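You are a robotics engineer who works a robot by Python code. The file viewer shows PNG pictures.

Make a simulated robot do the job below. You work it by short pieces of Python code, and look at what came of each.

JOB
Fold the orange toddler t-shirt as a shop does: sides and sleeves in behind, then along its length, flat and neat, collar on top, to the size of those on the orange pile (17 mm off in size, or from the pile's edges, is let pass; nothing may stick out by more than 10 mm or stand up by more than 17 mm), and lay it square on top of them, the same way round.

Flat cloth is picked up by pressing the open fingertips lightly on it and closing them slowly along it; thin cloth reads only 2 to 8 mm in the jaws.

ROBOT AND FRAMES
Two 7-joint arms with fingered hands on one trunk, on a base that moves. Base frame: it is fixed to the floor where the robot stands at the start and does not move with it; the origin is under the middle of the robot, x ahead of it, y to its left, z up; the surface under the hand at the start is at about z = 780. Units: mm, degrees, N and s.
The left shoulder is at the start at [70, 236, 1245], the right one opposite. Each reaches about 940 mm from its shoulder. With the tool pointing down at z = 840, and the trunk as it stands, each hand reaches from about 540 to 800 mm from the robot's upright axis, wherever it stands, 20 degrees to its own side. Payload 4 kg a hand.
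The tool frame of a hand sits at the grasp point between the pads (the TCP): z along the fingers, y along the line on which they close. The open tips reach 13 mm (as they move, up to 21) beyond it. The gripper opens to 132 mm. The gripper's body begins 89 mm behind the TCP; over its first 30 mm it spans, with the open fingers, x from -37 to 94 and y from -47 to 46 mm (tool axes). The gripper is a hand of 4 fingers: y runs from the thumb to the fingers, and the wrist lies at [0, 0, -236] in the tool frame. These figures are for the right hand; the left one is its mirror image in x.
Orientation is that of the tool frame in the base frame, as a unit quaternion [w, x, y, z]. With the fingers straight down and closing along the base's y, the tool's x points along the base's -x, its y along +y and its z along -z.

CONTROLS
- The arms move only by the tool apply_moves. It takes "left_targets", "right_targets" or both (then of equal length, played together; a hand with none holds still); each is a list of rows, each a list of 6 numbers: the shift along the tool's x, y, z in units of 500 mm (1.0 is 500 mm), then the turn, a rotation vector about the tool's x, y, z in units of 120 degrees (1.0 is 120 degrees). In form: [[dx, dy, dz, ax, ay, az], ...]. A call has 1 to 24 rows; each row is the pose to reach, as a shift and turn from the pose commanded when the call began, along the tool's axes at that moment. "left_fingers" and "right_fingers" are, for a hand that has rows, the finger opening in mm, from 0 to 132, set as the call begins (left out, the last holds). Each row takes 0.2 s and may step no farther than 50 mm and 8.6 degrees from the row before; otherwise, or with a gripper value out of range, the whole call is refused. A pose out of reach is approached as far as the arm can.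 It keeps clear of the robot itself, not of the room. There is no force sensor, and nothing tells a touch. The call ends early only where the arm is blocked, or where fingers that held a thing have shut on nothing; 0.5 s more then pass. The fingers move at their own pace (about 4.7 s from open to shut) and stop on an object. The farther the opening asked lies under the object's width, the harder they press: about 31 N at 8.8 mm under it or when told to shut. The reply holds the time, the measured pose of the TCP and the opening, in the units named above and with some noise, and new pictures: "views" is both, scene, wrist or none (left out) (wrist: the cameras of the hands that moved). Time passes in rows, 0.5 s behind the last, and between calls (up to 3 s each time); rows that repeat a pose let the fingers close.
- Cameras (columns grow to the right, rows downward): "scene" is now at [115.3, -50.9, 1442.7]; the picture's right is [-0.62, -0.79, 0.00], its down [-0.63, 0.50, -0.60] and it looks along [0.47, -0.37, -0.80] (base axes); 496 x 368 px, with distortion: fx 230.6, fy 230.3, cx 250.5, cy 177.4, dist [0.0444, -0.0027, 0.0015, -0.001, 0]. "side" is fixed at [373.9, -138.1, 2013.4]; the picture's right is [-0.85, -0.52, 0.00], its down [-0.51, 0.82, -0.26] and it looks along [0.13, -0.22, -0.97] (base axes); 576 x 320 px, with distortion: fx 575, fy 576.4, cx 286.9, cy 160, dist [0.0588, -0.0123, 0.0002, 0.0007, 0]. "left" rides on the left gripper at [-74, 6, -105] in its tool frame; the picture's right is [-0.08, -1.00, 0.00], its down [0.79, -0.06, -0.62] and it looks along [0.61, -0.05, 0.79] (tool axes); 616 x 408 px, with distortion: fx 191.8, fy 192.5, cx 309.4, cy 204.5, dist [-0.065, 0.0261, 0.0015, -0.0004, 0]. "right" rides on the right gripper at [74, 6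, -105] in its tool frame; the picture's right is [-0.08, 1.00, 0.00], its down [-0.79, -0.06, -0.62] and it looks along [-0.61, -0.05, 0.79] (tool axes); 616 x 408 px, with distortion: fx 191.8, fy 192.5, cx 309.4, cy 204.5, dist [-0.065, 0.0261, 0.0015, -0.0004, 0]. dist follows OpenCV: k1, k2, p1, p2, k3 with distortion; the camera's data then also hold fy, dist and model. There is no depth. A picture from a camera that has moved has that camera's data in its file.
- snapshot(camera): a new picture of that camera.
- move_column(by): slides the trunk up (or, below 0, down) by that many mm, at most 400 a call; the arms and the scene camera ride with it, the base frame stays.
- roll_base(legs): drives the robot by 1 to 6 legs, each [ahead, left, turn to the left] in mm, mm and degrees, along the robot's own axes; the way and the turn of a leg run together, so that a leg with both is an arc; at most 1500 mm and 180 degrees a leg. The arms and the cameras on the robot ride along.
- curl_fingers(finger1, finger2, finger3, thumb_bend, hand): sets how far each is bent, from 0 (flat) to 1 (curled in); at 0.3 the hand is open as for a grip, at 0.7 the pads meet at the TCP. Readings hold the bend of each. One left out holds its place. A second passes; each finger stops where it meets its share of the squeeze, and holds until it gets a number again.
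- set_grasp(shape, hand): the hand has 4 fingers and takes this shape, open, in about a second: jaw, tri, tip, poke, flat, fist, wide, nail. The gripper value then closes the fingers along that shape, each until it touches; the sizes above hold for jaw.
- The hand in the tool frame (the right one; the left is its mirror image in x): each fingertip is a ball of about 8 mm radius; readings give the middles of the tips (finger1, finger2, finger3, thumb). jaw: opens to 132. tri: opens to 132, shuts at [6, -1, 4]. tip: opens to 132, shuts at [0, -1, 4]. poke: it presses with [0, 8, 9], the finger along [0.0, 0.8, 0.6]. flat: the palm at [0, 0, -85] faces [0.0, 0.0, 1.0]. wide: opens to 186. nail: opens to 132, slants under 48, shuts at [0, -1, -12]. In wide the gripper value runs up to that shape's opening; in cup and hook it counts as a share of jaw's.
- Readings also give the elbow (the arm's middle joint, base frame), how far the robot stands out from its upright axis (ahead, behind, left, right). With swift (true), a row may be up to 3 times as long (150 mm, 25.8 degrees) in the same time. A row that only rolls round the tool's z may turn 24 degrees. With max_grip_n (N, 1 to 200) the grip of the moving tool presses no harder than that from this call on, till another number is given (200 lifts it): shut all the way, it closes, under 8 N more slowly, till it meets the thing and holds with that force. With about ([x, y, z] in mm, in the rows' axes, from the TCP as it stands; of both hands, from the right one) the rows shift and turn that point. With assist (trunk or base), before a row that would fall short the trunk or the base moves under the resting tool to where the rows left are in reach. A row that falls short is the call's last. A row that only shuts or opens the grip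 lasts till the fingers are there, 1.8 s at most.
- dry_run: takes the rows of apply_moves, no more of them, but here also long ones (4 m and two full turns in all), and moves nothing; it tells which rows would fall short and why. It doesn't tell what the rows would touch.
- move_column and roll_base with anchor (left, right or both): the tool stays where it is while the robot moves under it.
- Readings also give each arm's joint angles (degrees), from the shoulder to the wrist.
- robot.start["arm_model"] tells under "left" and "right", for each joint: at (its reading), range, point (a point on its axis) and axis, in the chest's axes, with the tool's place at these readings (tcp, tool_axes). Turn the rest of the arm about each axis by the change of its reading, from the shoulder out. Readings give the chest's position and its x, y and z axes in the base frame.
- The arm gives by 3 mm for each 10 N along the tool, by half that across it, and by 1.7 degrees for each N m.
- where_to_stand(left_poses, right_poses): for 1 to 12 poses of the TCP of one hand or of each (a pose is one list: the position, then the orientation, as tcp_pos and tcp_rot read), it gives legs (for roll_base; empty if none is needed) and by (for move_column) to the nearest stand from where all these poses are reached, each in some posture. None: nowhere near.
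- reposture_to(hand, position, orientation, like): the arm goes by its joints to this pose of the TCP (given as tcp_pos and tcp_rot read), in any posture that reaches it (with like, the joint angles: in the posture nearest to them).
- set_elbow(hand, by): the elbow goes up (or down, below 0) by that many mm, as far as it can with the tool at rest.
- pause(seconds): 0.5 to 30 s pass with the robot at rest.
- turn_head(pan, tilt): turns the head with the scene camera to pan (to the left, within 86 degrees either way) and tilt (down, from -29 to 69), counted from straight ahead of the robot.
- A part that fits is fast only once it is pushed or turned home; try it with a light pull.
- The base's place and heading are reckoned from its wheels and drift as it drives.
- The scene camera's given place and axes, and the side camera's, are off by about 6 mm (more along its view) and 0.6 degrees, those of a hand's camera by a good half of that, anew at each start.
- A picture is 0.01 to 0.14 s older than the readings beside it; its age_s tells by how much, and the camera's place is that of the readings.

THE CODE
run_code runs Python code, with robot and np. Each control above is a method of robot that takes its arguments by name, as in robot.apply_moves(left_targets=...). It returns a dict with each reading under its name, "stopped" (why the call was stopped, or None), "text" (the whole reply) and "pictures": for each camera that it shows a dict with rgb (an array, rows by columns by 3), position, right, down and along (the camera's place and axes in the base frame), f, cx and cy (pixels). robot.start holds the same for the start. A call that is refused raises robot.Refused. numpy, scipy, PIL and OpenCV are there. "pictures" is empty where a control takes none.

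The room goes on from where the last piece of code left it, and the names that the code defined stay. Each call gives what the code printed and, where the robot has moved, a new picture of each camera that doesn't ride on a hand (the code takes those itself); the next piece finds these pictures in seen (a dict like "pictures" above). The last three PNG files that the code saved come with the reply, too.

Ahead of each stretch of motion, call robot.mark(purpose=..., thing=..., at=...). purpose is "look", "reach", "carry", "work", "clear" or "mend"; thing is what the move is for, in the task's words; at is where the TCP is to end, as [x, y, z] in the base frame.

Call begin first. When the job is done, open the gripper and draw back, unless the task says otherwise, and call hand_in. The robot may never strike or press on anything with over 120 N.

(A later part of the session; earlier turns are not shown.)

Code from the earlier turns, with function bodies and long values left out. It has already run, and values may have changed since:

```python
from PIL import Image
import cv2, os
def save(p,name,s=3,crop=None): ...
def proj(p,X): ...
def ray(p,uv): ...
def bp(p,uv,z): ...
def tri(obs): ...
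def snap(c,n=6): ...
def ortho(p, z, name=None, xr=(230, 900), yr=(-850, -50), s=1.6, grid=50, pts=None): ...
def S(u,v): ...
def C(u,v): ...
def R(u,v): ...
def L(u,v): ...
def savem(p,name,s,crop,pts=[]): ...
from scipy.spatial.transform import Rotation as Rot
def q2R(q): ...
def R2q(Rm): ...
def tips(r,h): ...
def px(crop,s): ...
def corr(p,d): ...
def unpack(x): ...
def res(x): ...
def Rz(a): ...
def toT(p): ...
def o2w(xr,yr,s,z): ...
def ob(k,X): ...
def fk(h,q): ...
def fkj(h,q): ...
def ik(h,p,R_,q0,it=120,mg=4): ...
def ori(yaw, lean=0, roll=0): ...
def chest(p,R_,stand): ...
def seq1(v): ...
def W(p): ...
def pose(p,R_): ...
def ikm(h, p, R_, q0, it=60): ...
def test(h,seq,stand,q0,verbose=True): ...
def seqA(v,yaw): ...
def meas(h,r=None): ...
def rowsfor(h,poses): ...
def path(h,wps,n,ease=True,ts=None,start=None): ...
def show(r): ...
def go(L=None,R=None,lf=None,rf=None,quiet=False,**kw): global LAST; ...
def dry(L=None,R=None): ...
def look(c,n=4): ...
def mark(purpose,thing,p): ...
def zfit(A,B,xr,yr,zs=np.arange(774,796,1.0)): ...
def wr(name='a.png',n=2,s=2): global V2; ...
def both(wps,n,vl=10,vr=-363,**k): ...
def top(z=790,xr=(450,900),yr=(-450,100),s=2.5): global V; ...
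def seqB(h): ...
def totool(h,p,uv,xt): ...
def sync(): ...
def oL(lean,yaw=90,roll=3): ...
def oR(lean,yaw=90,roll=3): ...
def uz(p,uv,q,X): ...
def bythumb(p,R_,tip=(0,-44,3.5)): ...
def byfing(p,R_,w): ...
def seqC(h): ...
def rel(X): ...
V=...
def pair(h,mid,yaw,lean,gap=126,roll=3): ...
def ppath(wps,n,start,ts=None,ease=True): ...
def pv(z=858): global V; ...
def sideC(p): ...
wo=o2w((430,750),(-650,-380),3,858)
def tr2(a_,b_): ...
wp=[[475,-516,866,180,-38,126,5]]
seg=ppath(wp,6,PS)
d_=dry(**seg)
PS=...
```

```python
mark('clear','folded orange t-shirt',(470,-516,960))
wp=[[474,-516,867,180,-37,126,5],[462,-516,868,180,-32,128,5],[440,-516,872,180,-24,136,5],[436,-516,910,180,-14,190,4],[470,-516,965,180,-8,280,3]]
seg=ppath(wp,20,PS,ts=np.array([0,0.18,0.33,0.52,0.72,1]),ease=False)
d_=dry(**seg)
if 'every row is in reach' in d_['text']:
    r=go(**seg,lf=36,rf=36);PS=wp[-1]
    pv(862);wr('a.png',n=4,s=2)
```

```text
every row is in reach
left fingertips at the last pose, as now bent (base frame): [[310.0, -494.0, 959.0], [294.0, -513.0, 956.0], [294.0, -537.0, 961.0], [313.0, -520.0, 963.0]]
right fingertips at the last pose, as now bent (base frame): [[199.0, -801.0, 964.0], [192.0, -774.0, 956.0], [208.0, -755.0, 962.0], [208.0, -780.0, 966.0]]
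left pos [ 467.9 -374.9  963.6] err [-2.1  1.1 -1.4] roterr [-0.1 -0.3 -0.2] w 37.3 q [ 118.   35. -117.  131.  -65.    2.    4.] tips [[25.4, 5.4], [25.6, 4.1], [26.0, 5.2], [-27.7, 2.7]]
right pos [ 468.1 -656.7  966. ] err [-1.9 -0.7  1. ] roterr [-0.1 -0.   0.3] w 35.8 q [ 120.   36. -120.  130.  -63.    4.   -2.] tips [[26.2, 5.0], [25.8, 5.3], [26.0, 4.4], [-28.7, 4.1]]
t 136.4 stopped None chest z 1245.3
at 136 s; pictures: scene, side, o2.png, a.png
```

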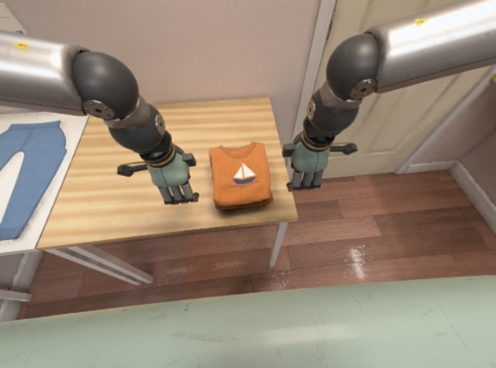

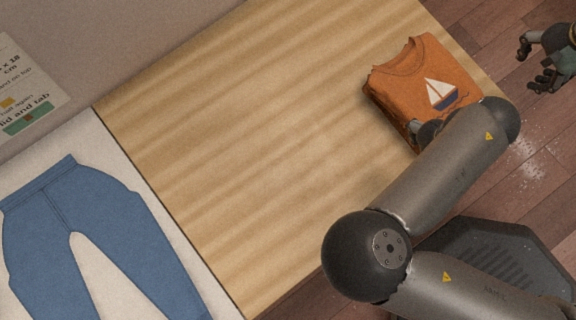

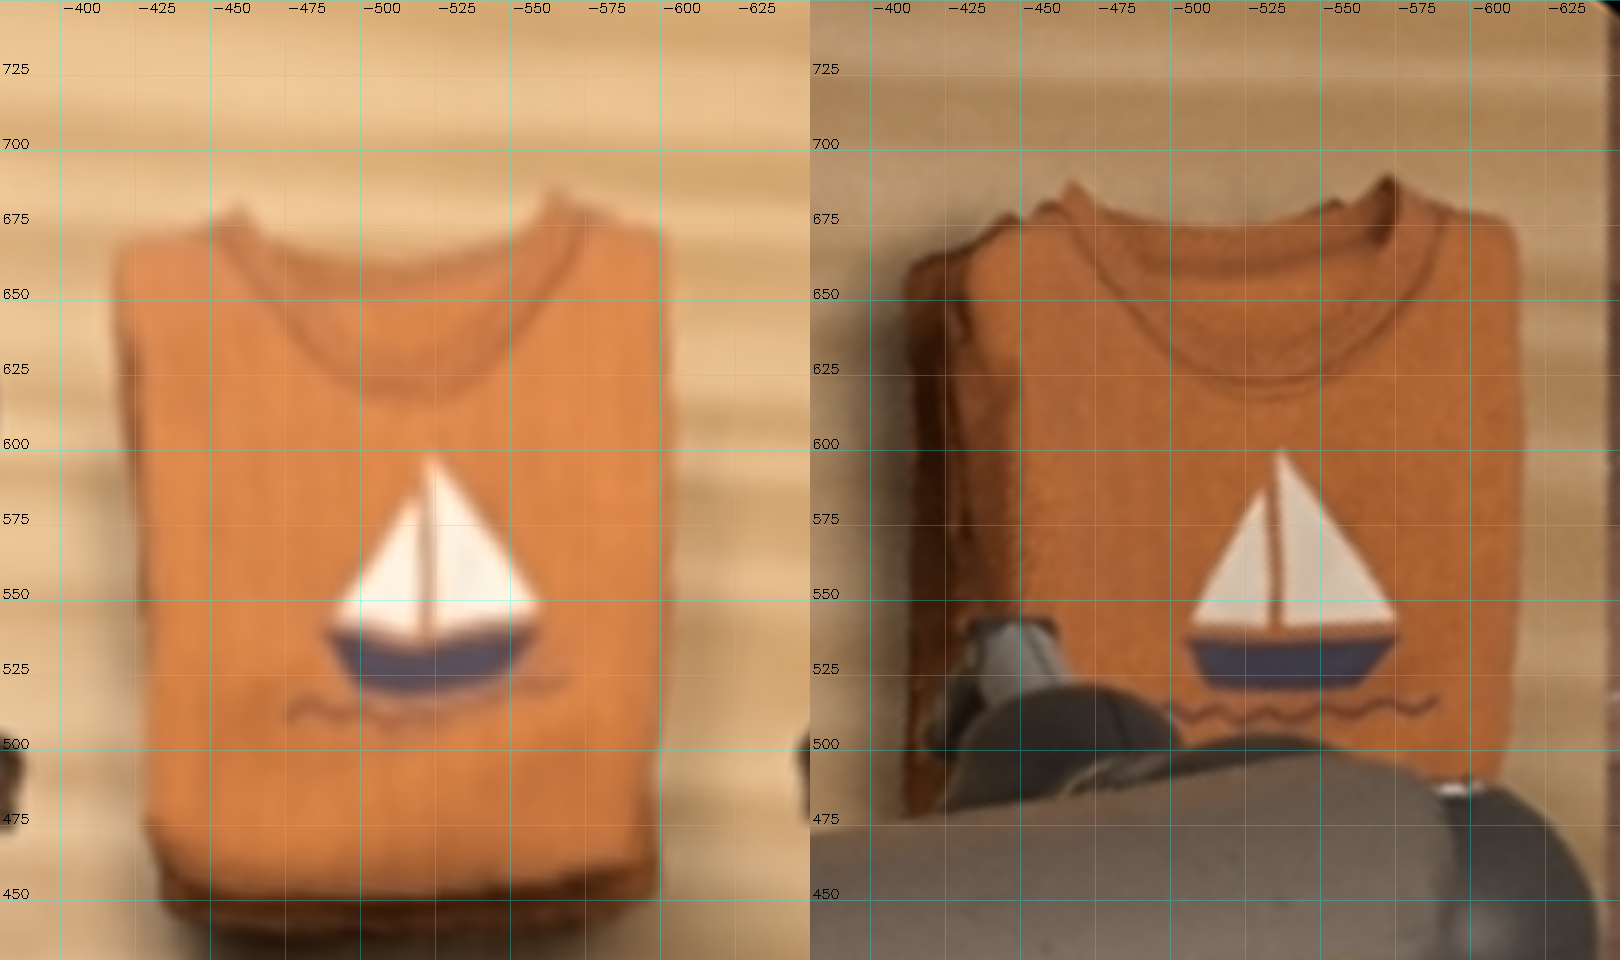

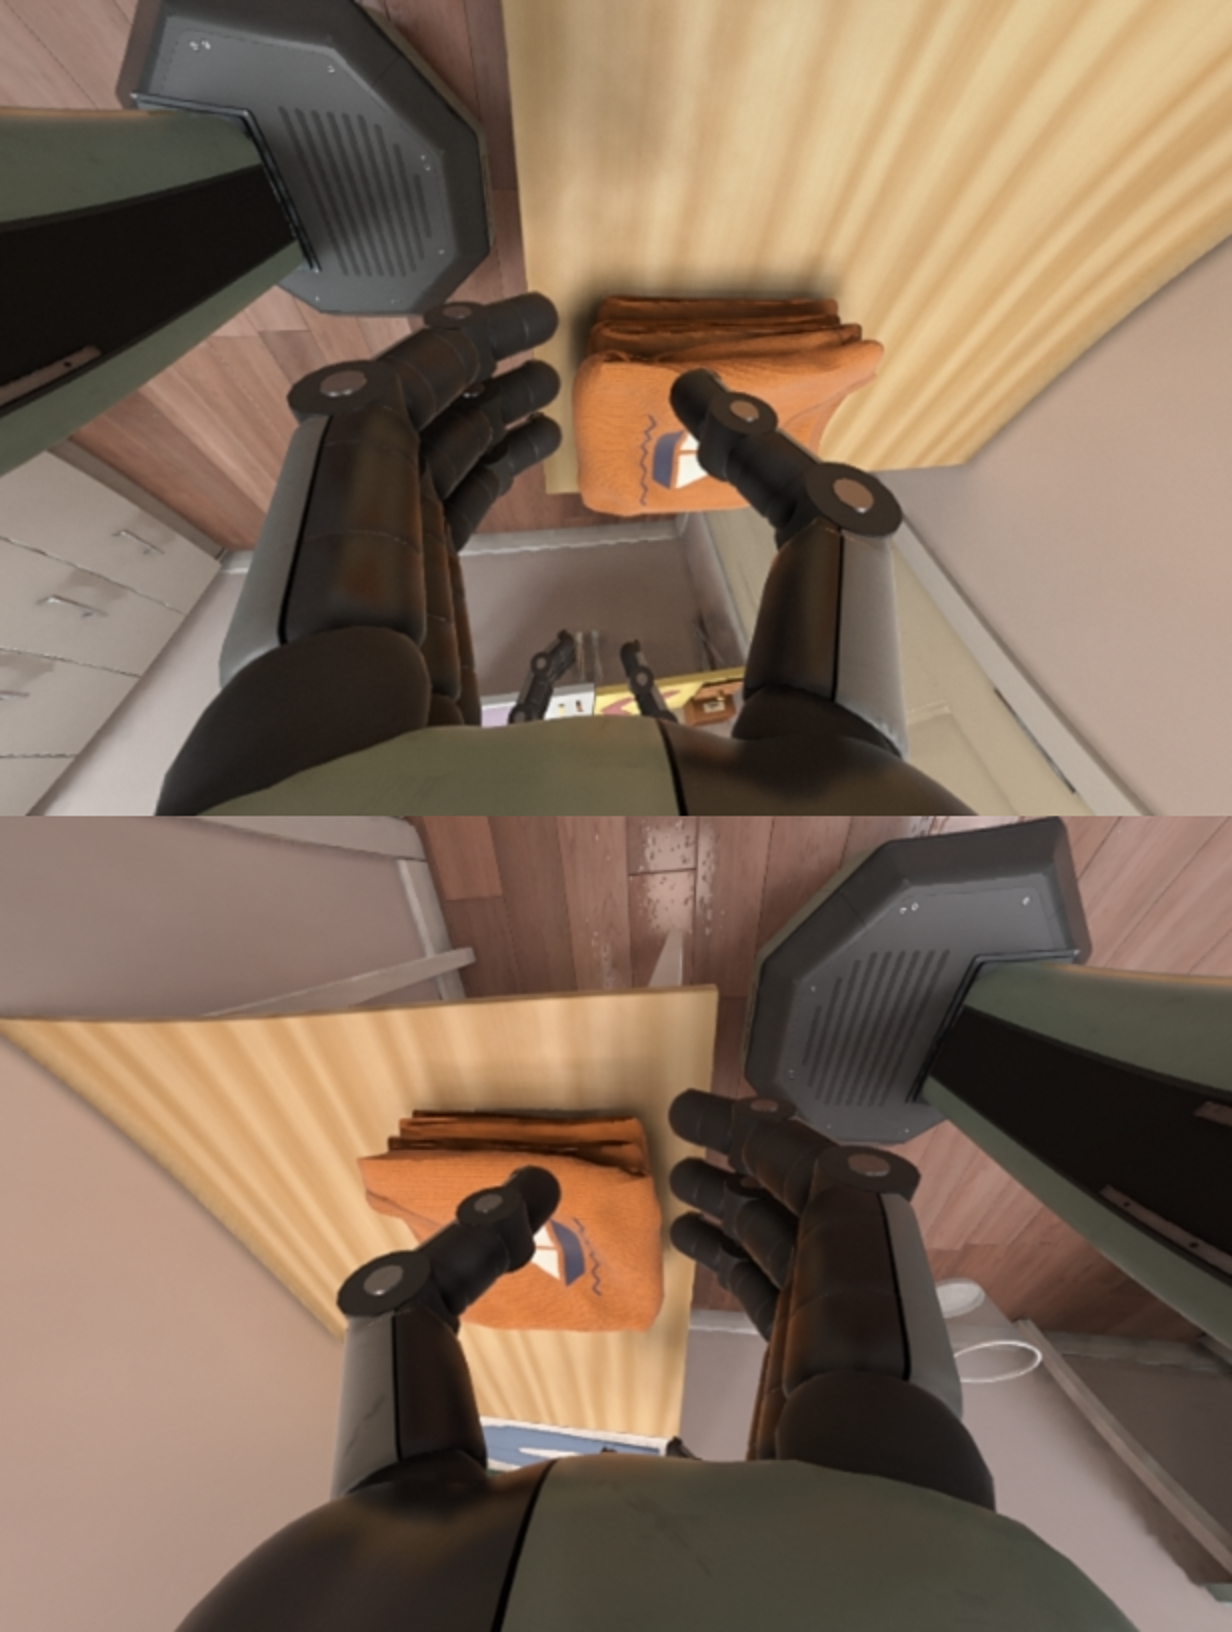

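```python
V2={c:look(c,8) for c in('left','right')};V={c:look(c,12) for c in('scene','side')}
g=lambda im:(255*(im/255.)**0.75).astype(np.uint8)
savem({'rgb':g(V2['left']['rgb'])},'a.png',8,(275,135,455,270))
savem({'rgb':g(V2['right']['rgb'])},'b.png',8,(165,135,345,270))
ims=[ortho(V2[k],855,None,xr=(430,750),yr=(-650,-380),s=3,grid=25) for k in('left','right')]
Image.fromarray(np.hstack(ims)).save('o2.png')
```

```text
at 136 s; pictures: a.png, b.png, o2.png
```

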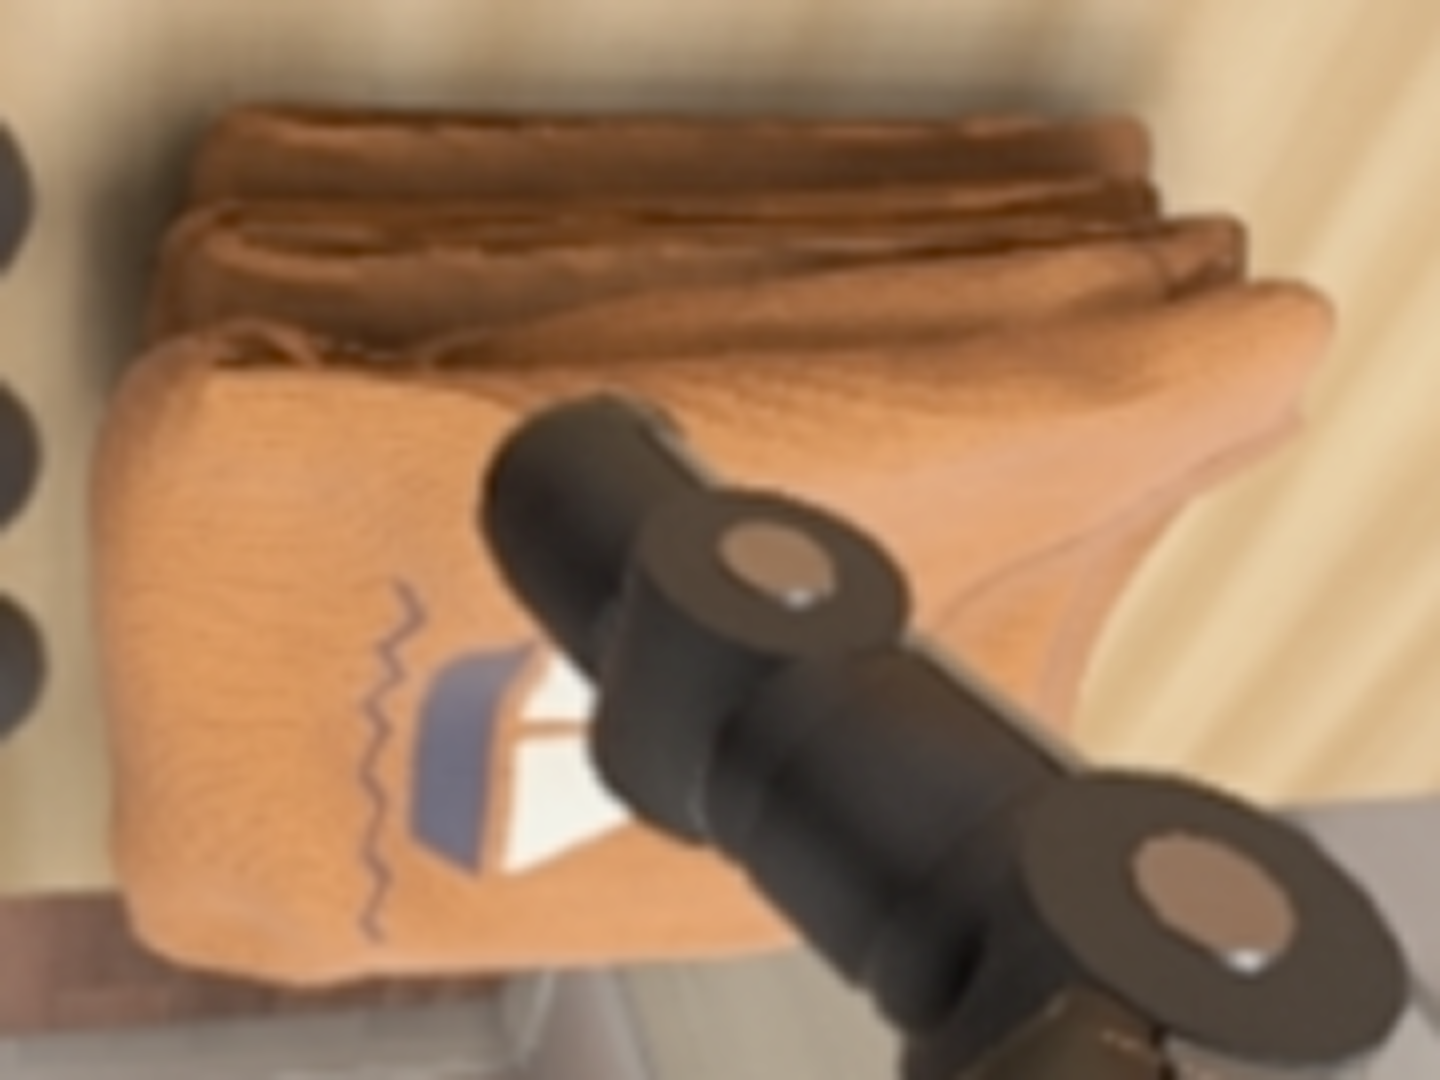

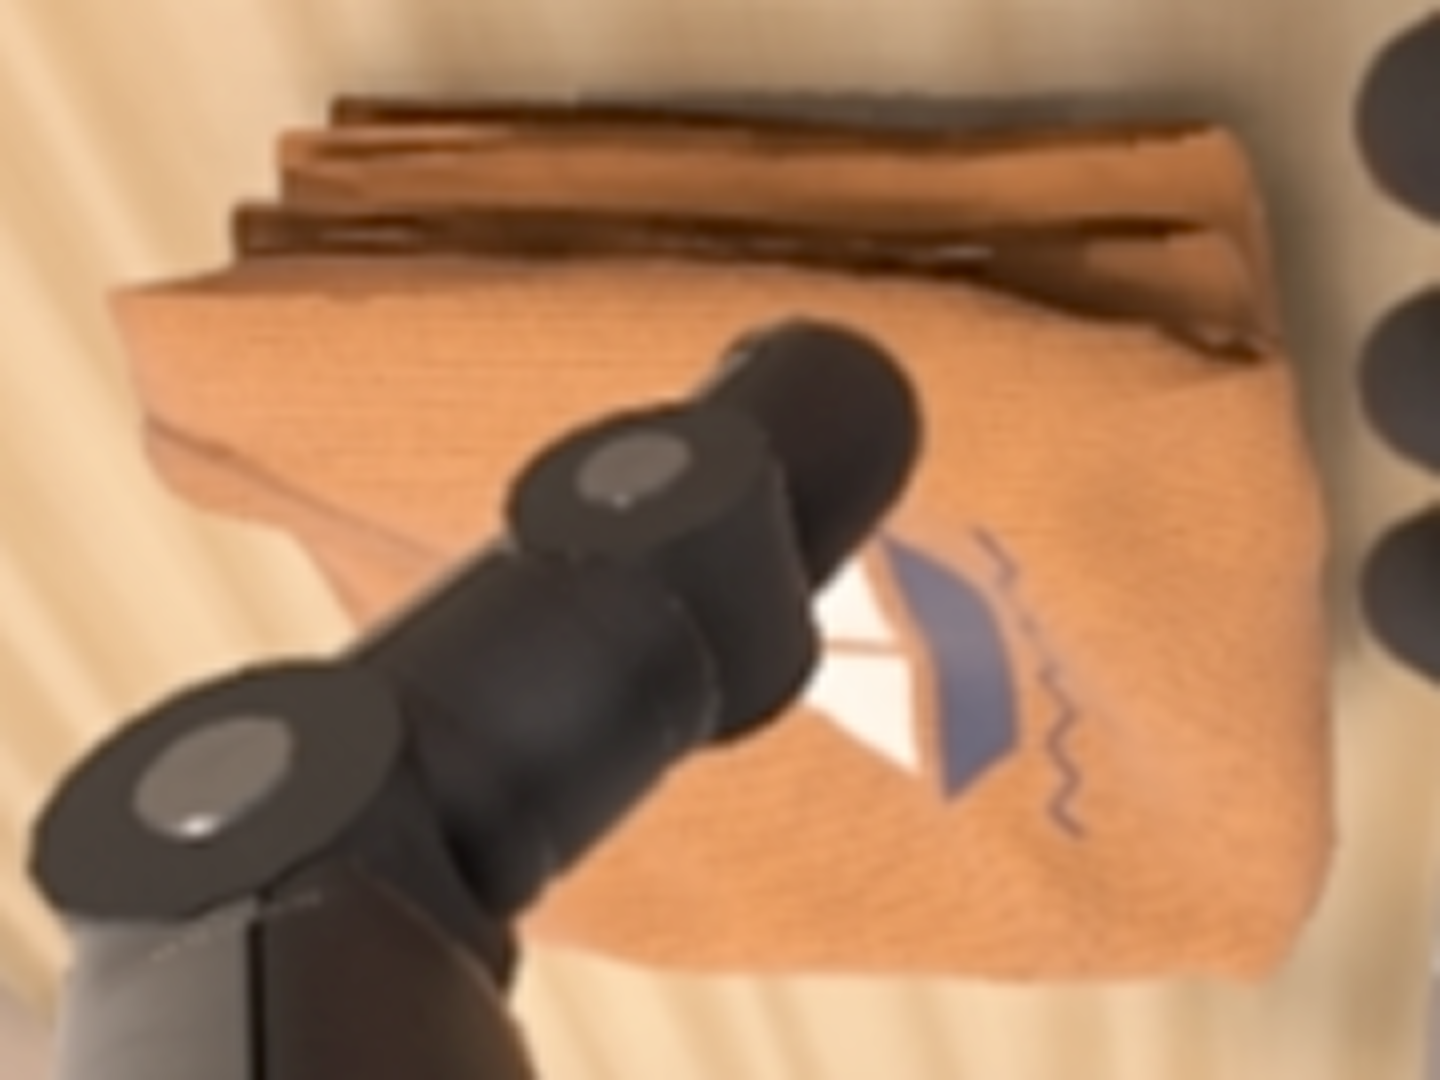

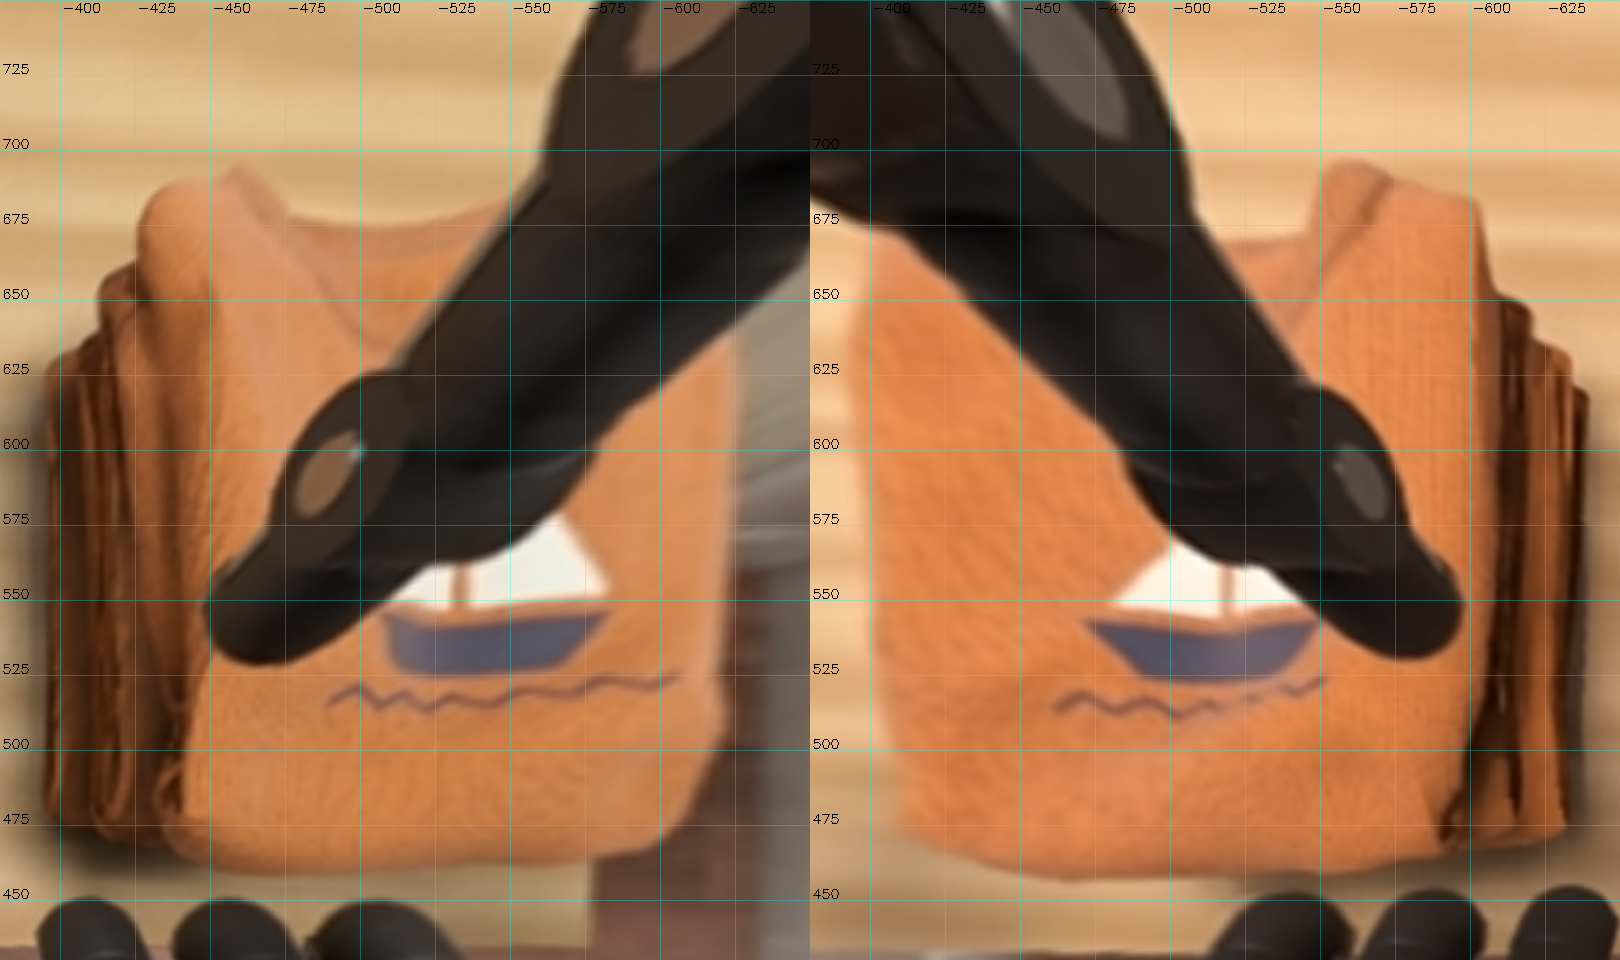

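```python
la=px((275,135),8);rb=px((165,135),8)
wo=o2w((430,750),(-650,-380),3,862)
def Sc(a_): return (V['scene'],proj(V['scene'],wo(*a_))[0])
def Sd(b_): return (sideC(V['side']),proj(V['side'],wo(b_[0]-810,b_[1]))[0])
def Lc(a_): return (V2['left'],la(*a_))
def Rc(a_): return (V2['right'],rb(*a_))
for nm,o in[('waveL',[Lc((395,578)),Rc((1085,835)),Sc((287,720))]),('waveR',[Lc((382,940)),Rc((978,528)),Sc((568,680)),Sd((1439,697))]),
('hullL',[Lc((535,643)),Rc((948,802)),Sc((325,628)),Sd((1186,636))]),('hullR',[Lc((477,877)),Rc((880,535)),Sc((540,622)),Sd((1401,635))]),
('mast',[Lc((520,728)),Rc((900,648)),Sc((427,636)),Sd((1275,627))]),
('sail',[Sc((432,452)),Sd((1280,450))]),('neck',[Sc((405,405)),Sd((1265,402))]),('tipL',[Sc((238,203)),Sd((1073,180)),Lc((1305,420))]),('tipR',[Sc((556,186)),Sd((1388,175))]),
('shL',[Sc((117,245)),Sd((975,258)),Lc((1325,300))]),('shR',[Sc((664,232)),Sd((1510,225)),Rc((110,293))])]:
    print(nm,tri(o))
# silhouette rays: height of the tangent line over assumed v
for nm,p,pts_,vs in[('right side from left cam',V2['left'],[la(*x) for x in[(170,960),(300,985),(500,968),(780,948)]],(-570,-585,-595)),('left side from right cam',V2['right'],[rb(*x) for x in[(1270,975),(1050,985),(850,972),(650,965),(530,945)]],(-465,-450,-440))]:
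    print(nm)
    for d in ray(p,pts_):
        print('  ',[(p['position']+d*(v-p['position'][1])/d[1]).round().tolist() for v in vs])
```

```text
waveL (array([ 509.4, -476.5,  866.2]), [2.1, 0.3, 1.8])
waveR (array([ 515.4, -570.1,  877.5]), [2.3, 1.1, 2.8, 2.0])
hullL (array([ 535.8, -490.1,  871.3]), [2.1, 0.8, 1.8, 1.4])
hullR (array([ 536.9, -561.2,  870.5]), [1.7, 1.2, 2.0, 2.1])
mast (array([ 541.1, -524.2,  861. ]), [2.8, 1.5, 2.8, 2.3])
sail (array([ 597. , -524.3,  865.8]), [0.6, 0.6])
neck (array([ 611.4, -516.5,  869. ]), [2.1, 2.1])
tipL (array([ 690.1, -458.2,  856.1]), [1.9, 1.9, 3.2])
tipR (array([ 691. , -565.2,  858.1]), [0.6, 0.6])
shL (array([ 660.2, -419.7,  873. ]), [1.4, 1.3, 2.4])
shR (array([ 674.9, -604. ,  859.9]), [2.3, 1.5, 2.3])
right side from left cam
   [[472.0, -570.0, 879.0], [474.0, -585.0, 869.0], [475.0, -595.0, 863.0]]
   [[498.0, -570.0, 888.0], [501.0, -585.0, 878.0], [503.0, -595.0, 872.0]]
   [[541.0, -570.0, 888.0], [546.0, -585.0, 878.0], [549.0, -595.0, 872.0]]
   [[603.0, -570.0, 889.0], [612.0, -585.0, 880.0], [617.0, -595.0, 874.0]]
left side from right cam
   [[468.0, -465.0, 890.0], [469.0, -450.0, 880.0], [470.0, -440.0, 873.0]]
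   [[513.0, -465.0, 896.0], [516.0, -450.0, 886.0], [518.0, -440.0, 880.0]]
   [[555.0, -465.0, 897.0], [561.0, -450.0, 887.0], [565.0, -440.0, 881.0]]
   [[599.0, -465.0, 899.0], [607.0, -450.0, 890.0], [613.0, -440.0, 883.0]]
   [[628.0, -465.0, 897.0], [638.0, -450.0, 887.0], [644.0, -440.0, 881.0]]
at 136 s; pictures: none, as the robot has not moved
```

```python
import inspect
wr('a.png',4,2)
pv(865)
c_=proj(V['scene'],[[575,-515,865]])[0];print(c_)
savem(V['scene'],'b.png',6,(int(c_[0])-90,int(c_[1])-80,int(c_[0])+90,int(c_[1])+80))
```

```text
[239.9460219  167.86647108]
at 136 s; pictures: a.png, o2.png, b.png
```

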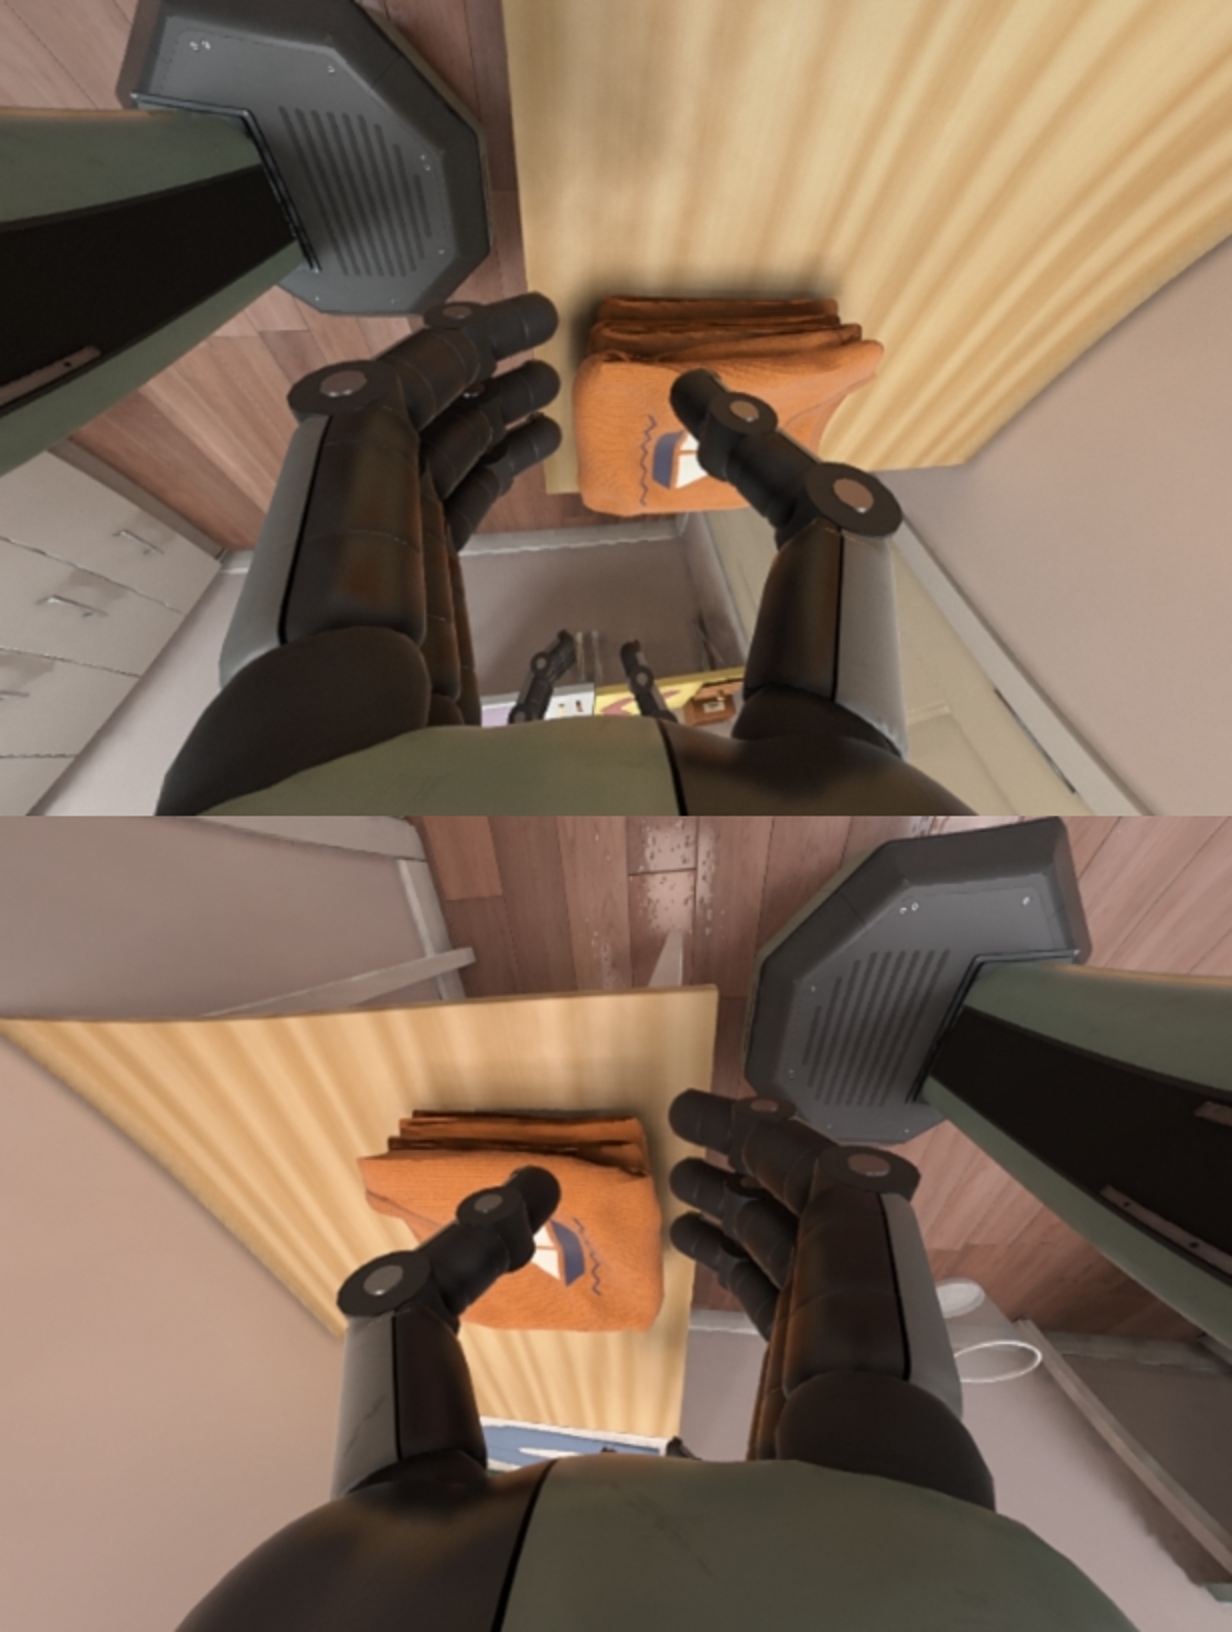

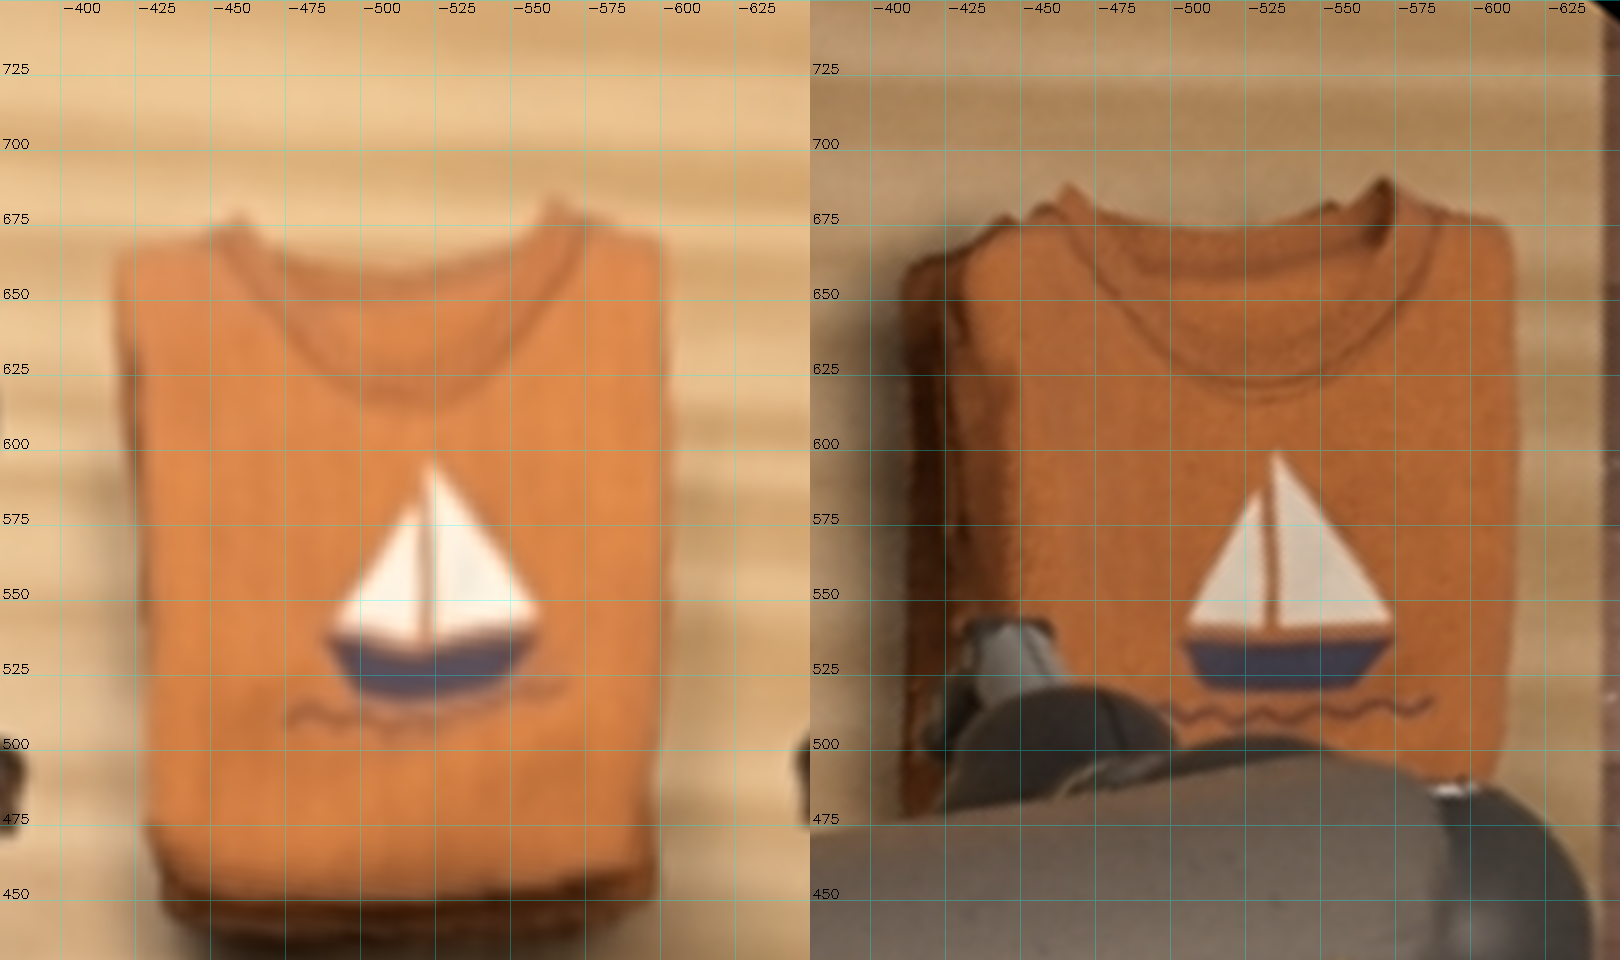

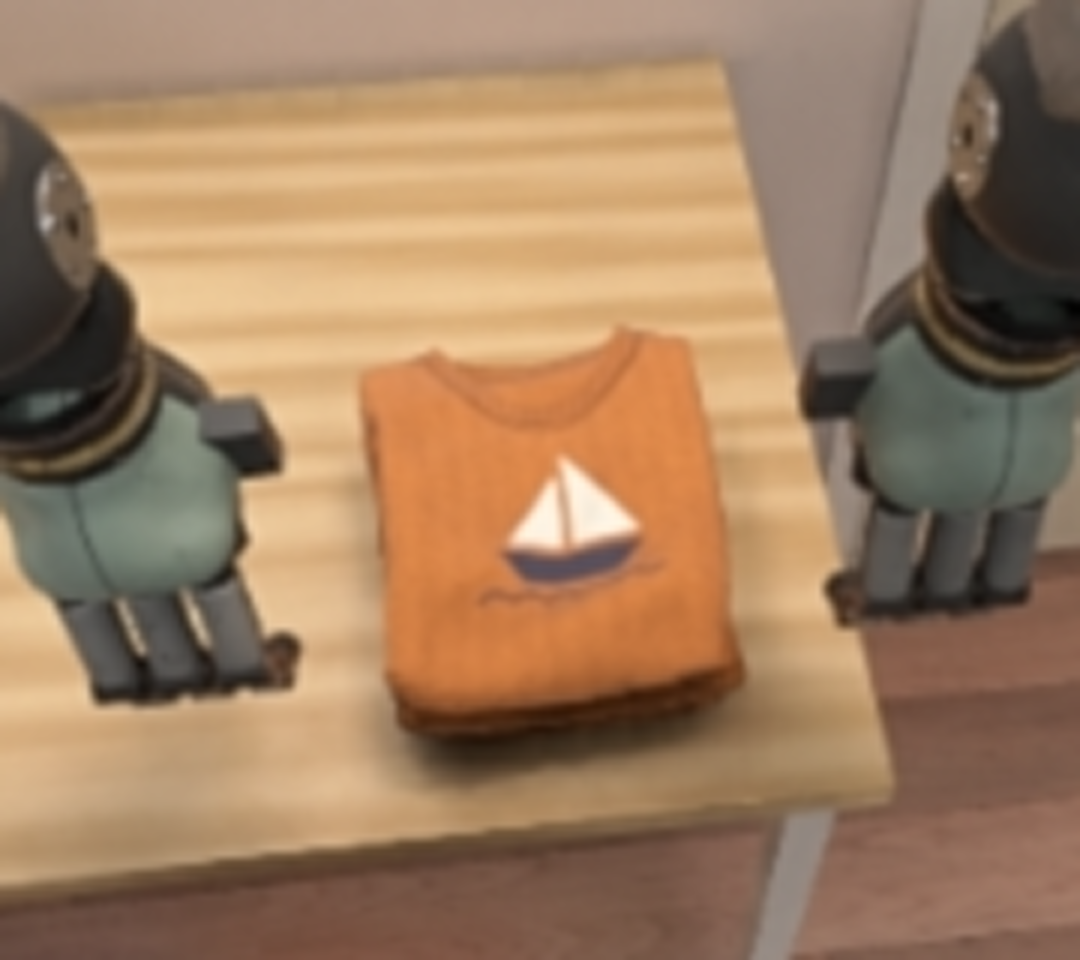

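```python
V2={c:look(c,10) for c in('left','right')}
def gam(im,g=0.7): return (255*(im/255.)**g).astype(np.uint8)
a=V2['left']['rgb'][135:265,275:455]; b=V2['right']['rgb'][135:270,165:345]
Image.fromarray(cv2.resize(gam(a),None,fx=8,fy=8,interpolation=cv2.INTER_CUBIC)).save('a.png')
Image.fromarray(cv2.resize(gam(b),None,fx=8,fy=8,interpolation=cv2.INTER_CUBIC)).save('b.png')
for c in V2: print(c,V2[c]['position'].round(0),V2[c]['along'].round(2))
```

```text
left [ 450. -299. 1060.] [ 0.15 -0.66 -0.74]
right [ 449. -734. 1067.] [ 0.14  0.66 -0.74]
at 136 s; pictures: a.png, b.png
```

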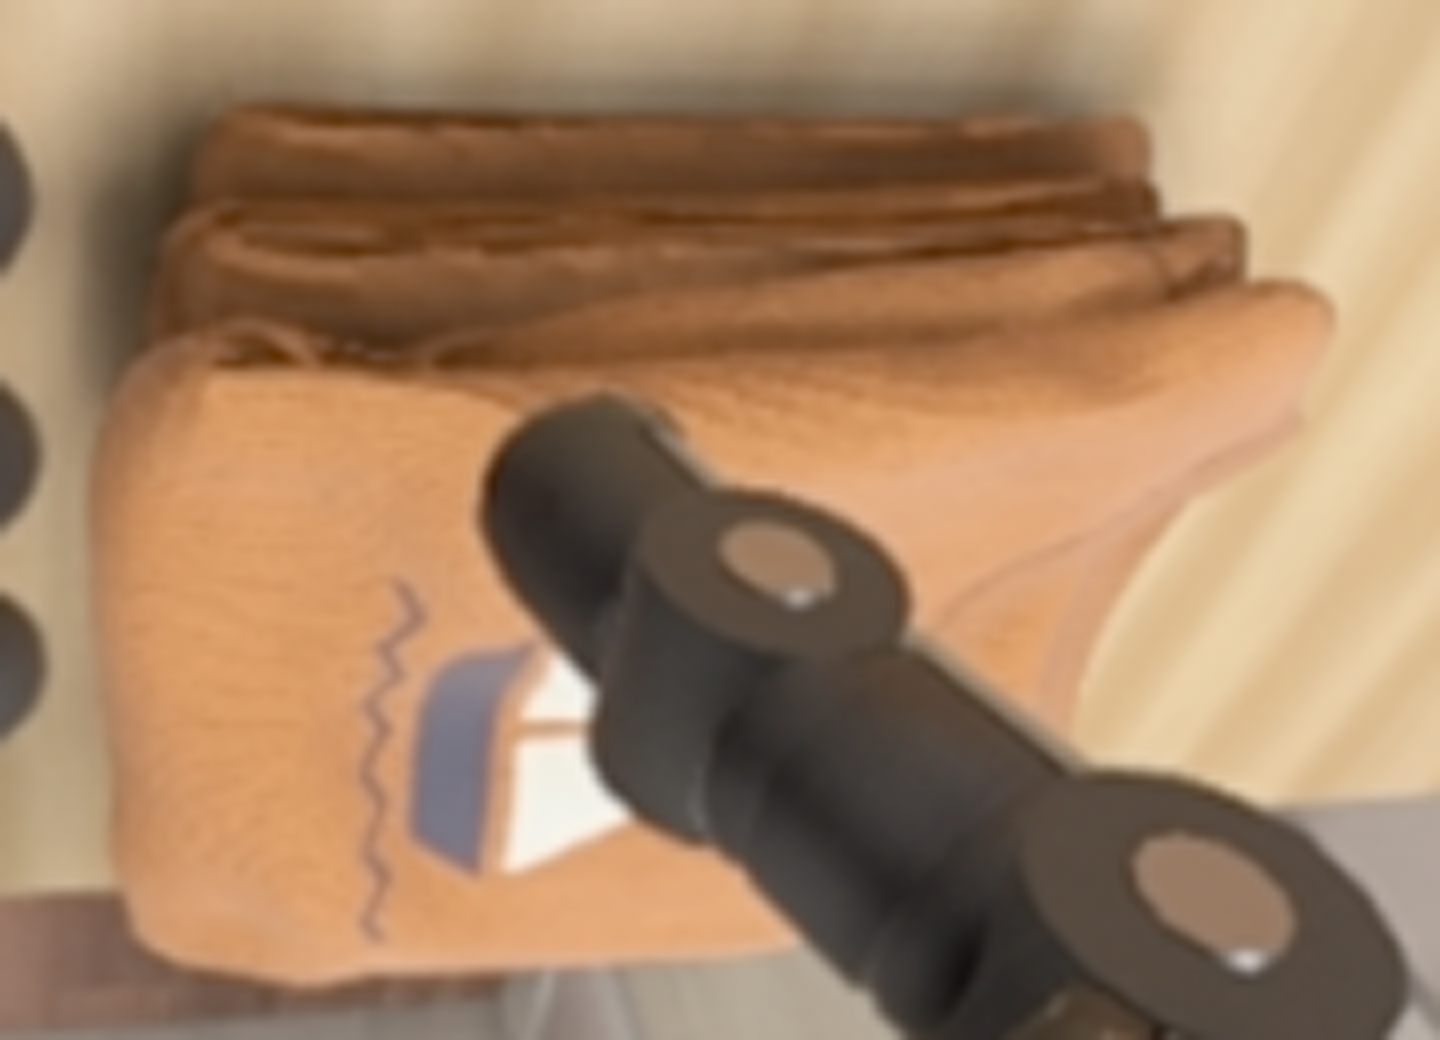

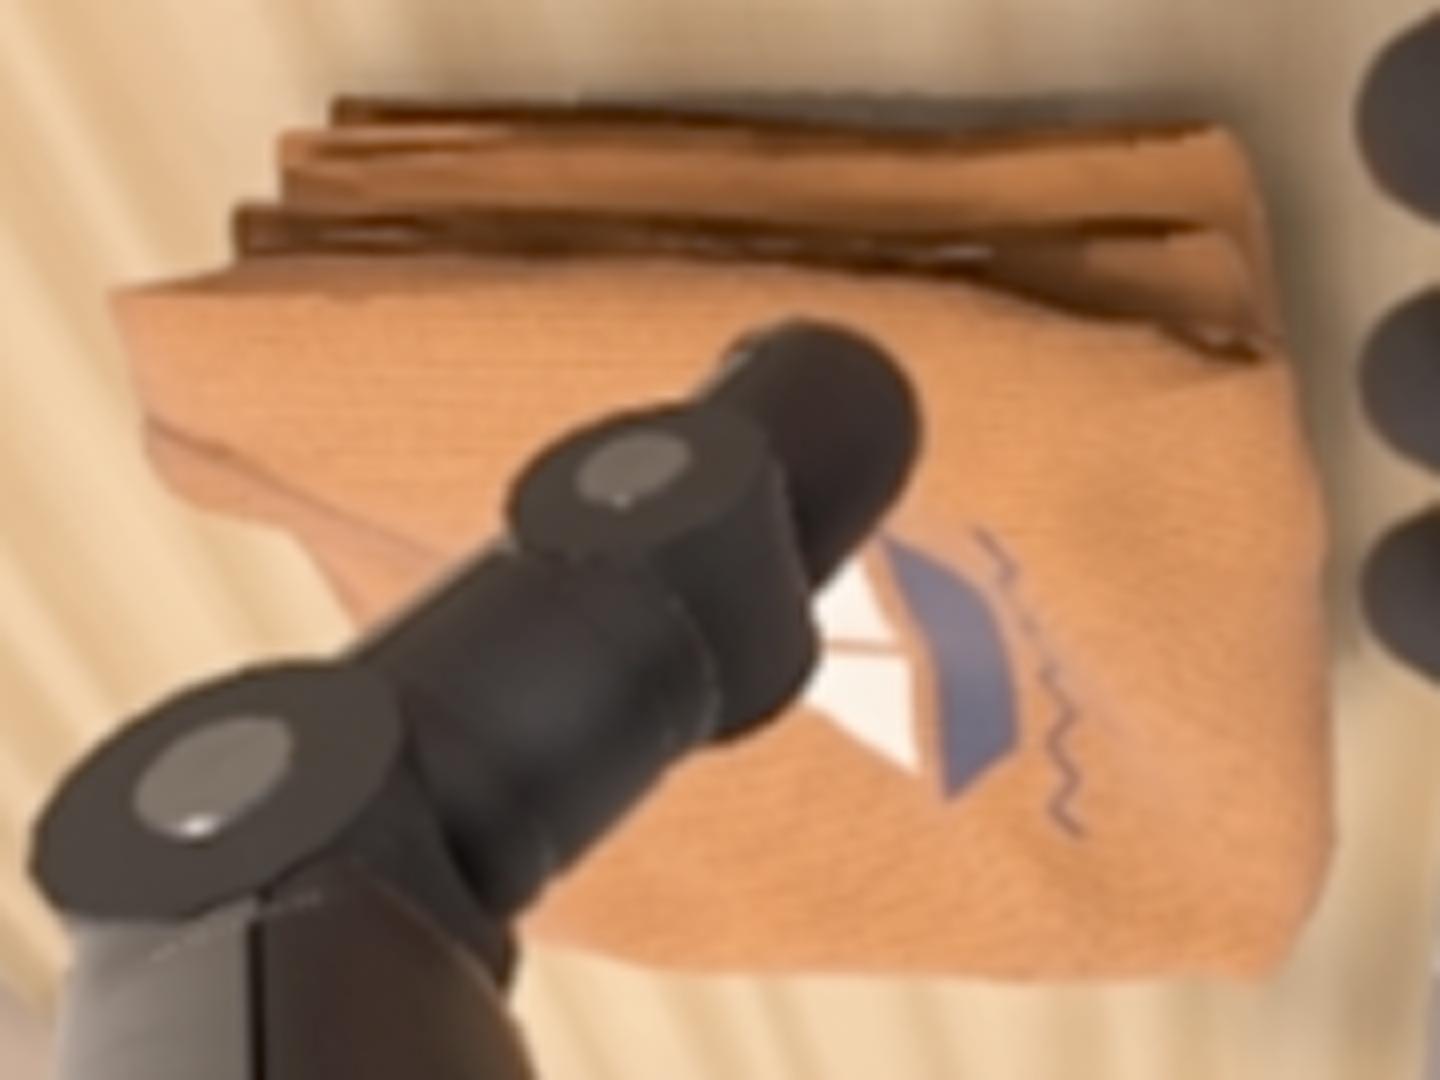

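```python
def tp(h,u,v,zb,lean=-10,tilt=0):
    # pose that puts the middle fingertip's bottom at (u,v,zb); tilt: wrist toward the robot
    R_=Rot.from_euler('y',-tilt,degrees=True).as_matrix()@ori(90 if h=='left' else 270,lean)
    return (np.array([u,v,zb+8.])-R_@np.array([0,26,5.]),R_)
vL,vR=-441,-587
for h,v in(('left',vL),('right',vR)):
    p,R_=tp(h,508,v,900);print(h,p.round(0),'thumb',(p+R_@[0,-28,4]).round(0),'wrist',(p+R_@[0,0,-236]).round(0),'body',(p+R_@[0,-47,-89]).round(0))
Lp=path('left',[tp('left',508,vL,905)],15)+[tp('left',508,vL,853),tp('left',570,vL,900),tp('left',570,vL,853),tp('left',632,vL,853)]
Rp=path('right',[tp('right',508,vR,905)],15)+[tp('right',508,vR,853),tp('right',570,vR,900),tp('right',570,vR,853),tp('right',632,vR,853)]
d_=dry(Lp,Rp)
```

```text
left [ 508. -466.  917.] thumb [ 508. -494.  918.] wrist [ 508. -425. 1150.] body [ 508. -497. 1013.]
right [ 508. -562.  917.] thumb [ 508. -534.  918.] wrist [ 508. -603. 1150.] body [ 508. -531. 1013.]
every row is in reach
left fingertips at the last pose, as now bent (base frame): [[456.0, -644.0, 861.0], [434.0, -635.0, 860.0], [413.0, -627.0, 860.0], [416.0, -684.0, 872.0]]
right fingertips at the last pose, as now bent (base frame): [[403.0, -780.0, 861.0], [381.0, -772.0, 861.0], [360.0, -764.0, 861.0], [400.0, -722.0, 872.0]]
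at 136 s; pictures: scene, side
```

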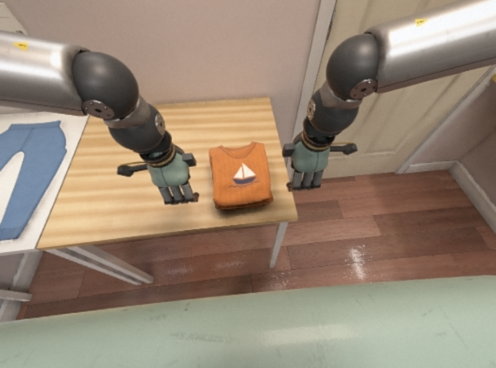

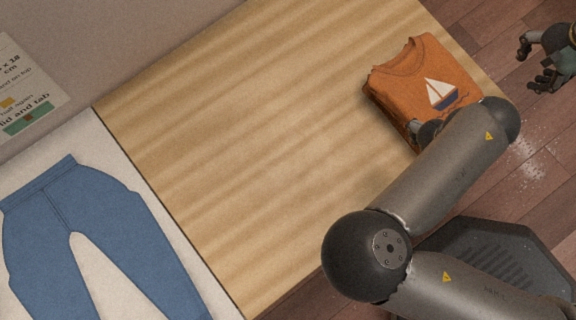

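```python
ln=-19
mark('work','side folds of the orange t-shirt, pressed flat',tp('left',506,-441,853,ln)[0])
def seq(h,v):
    a=path(h,[tp(h,506,v,912,ln)],14)
    b=[tp(h,506,v,z,ln) for z in(892,874,861,854,853)]
    return a+b
Lp,Rp=seq('left',-441),seq('right',-584)
# blend the descent into the approach
d_=dry(Lp,Rp)
if 'every row is in reach' in d_['text']:
    r=go(L=Lp,R=Rp)
    wr('a.png',3,2);pv(862)
```

```text
every row is in reach
left fingertips at the last pose, as now bent (base frame): [[338.0, -599.0, 860.0], [316.0, -591.0, 860.0], [295.0, -583.0, 859.0], [299.0, -637.0, 879.0]]
right fingertips at the last pose, as now bent (base frame): [[286.0, -733.0, 861.0], [264.0, -725.0, 861.0], [243.0, -717.0, 861.0], [282.0, -677.0, 880.0]]
left pos [ 504.5 -463.1  874.4] err [-1.5  0.9  0.2] roterr [-0.  -0.3 -0.2] w 36.7 q [ 106.   29. -125.  113.  -41.    5.  -98.] tips [[25.4, 5.4], [25.6, 4.1], [26.0, 5.2], [-27.7, 2.7]]
right pos [ 503.7 -561.4  876.1] err [-2.3 -0.4  1.9] roterr [-0.2  0.   0.2] w 35.8 q [ 108.   28. -127.  111.  -39.    8. -100.] tips [[25.0, 4.8], [24.4, 4.9], [26.0, 4.4], [-28.7, 4.1]]
t 140.7 stopped None chest z 1244.2
at 141 s; pictures: scene, side, a.png, o2.png
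```

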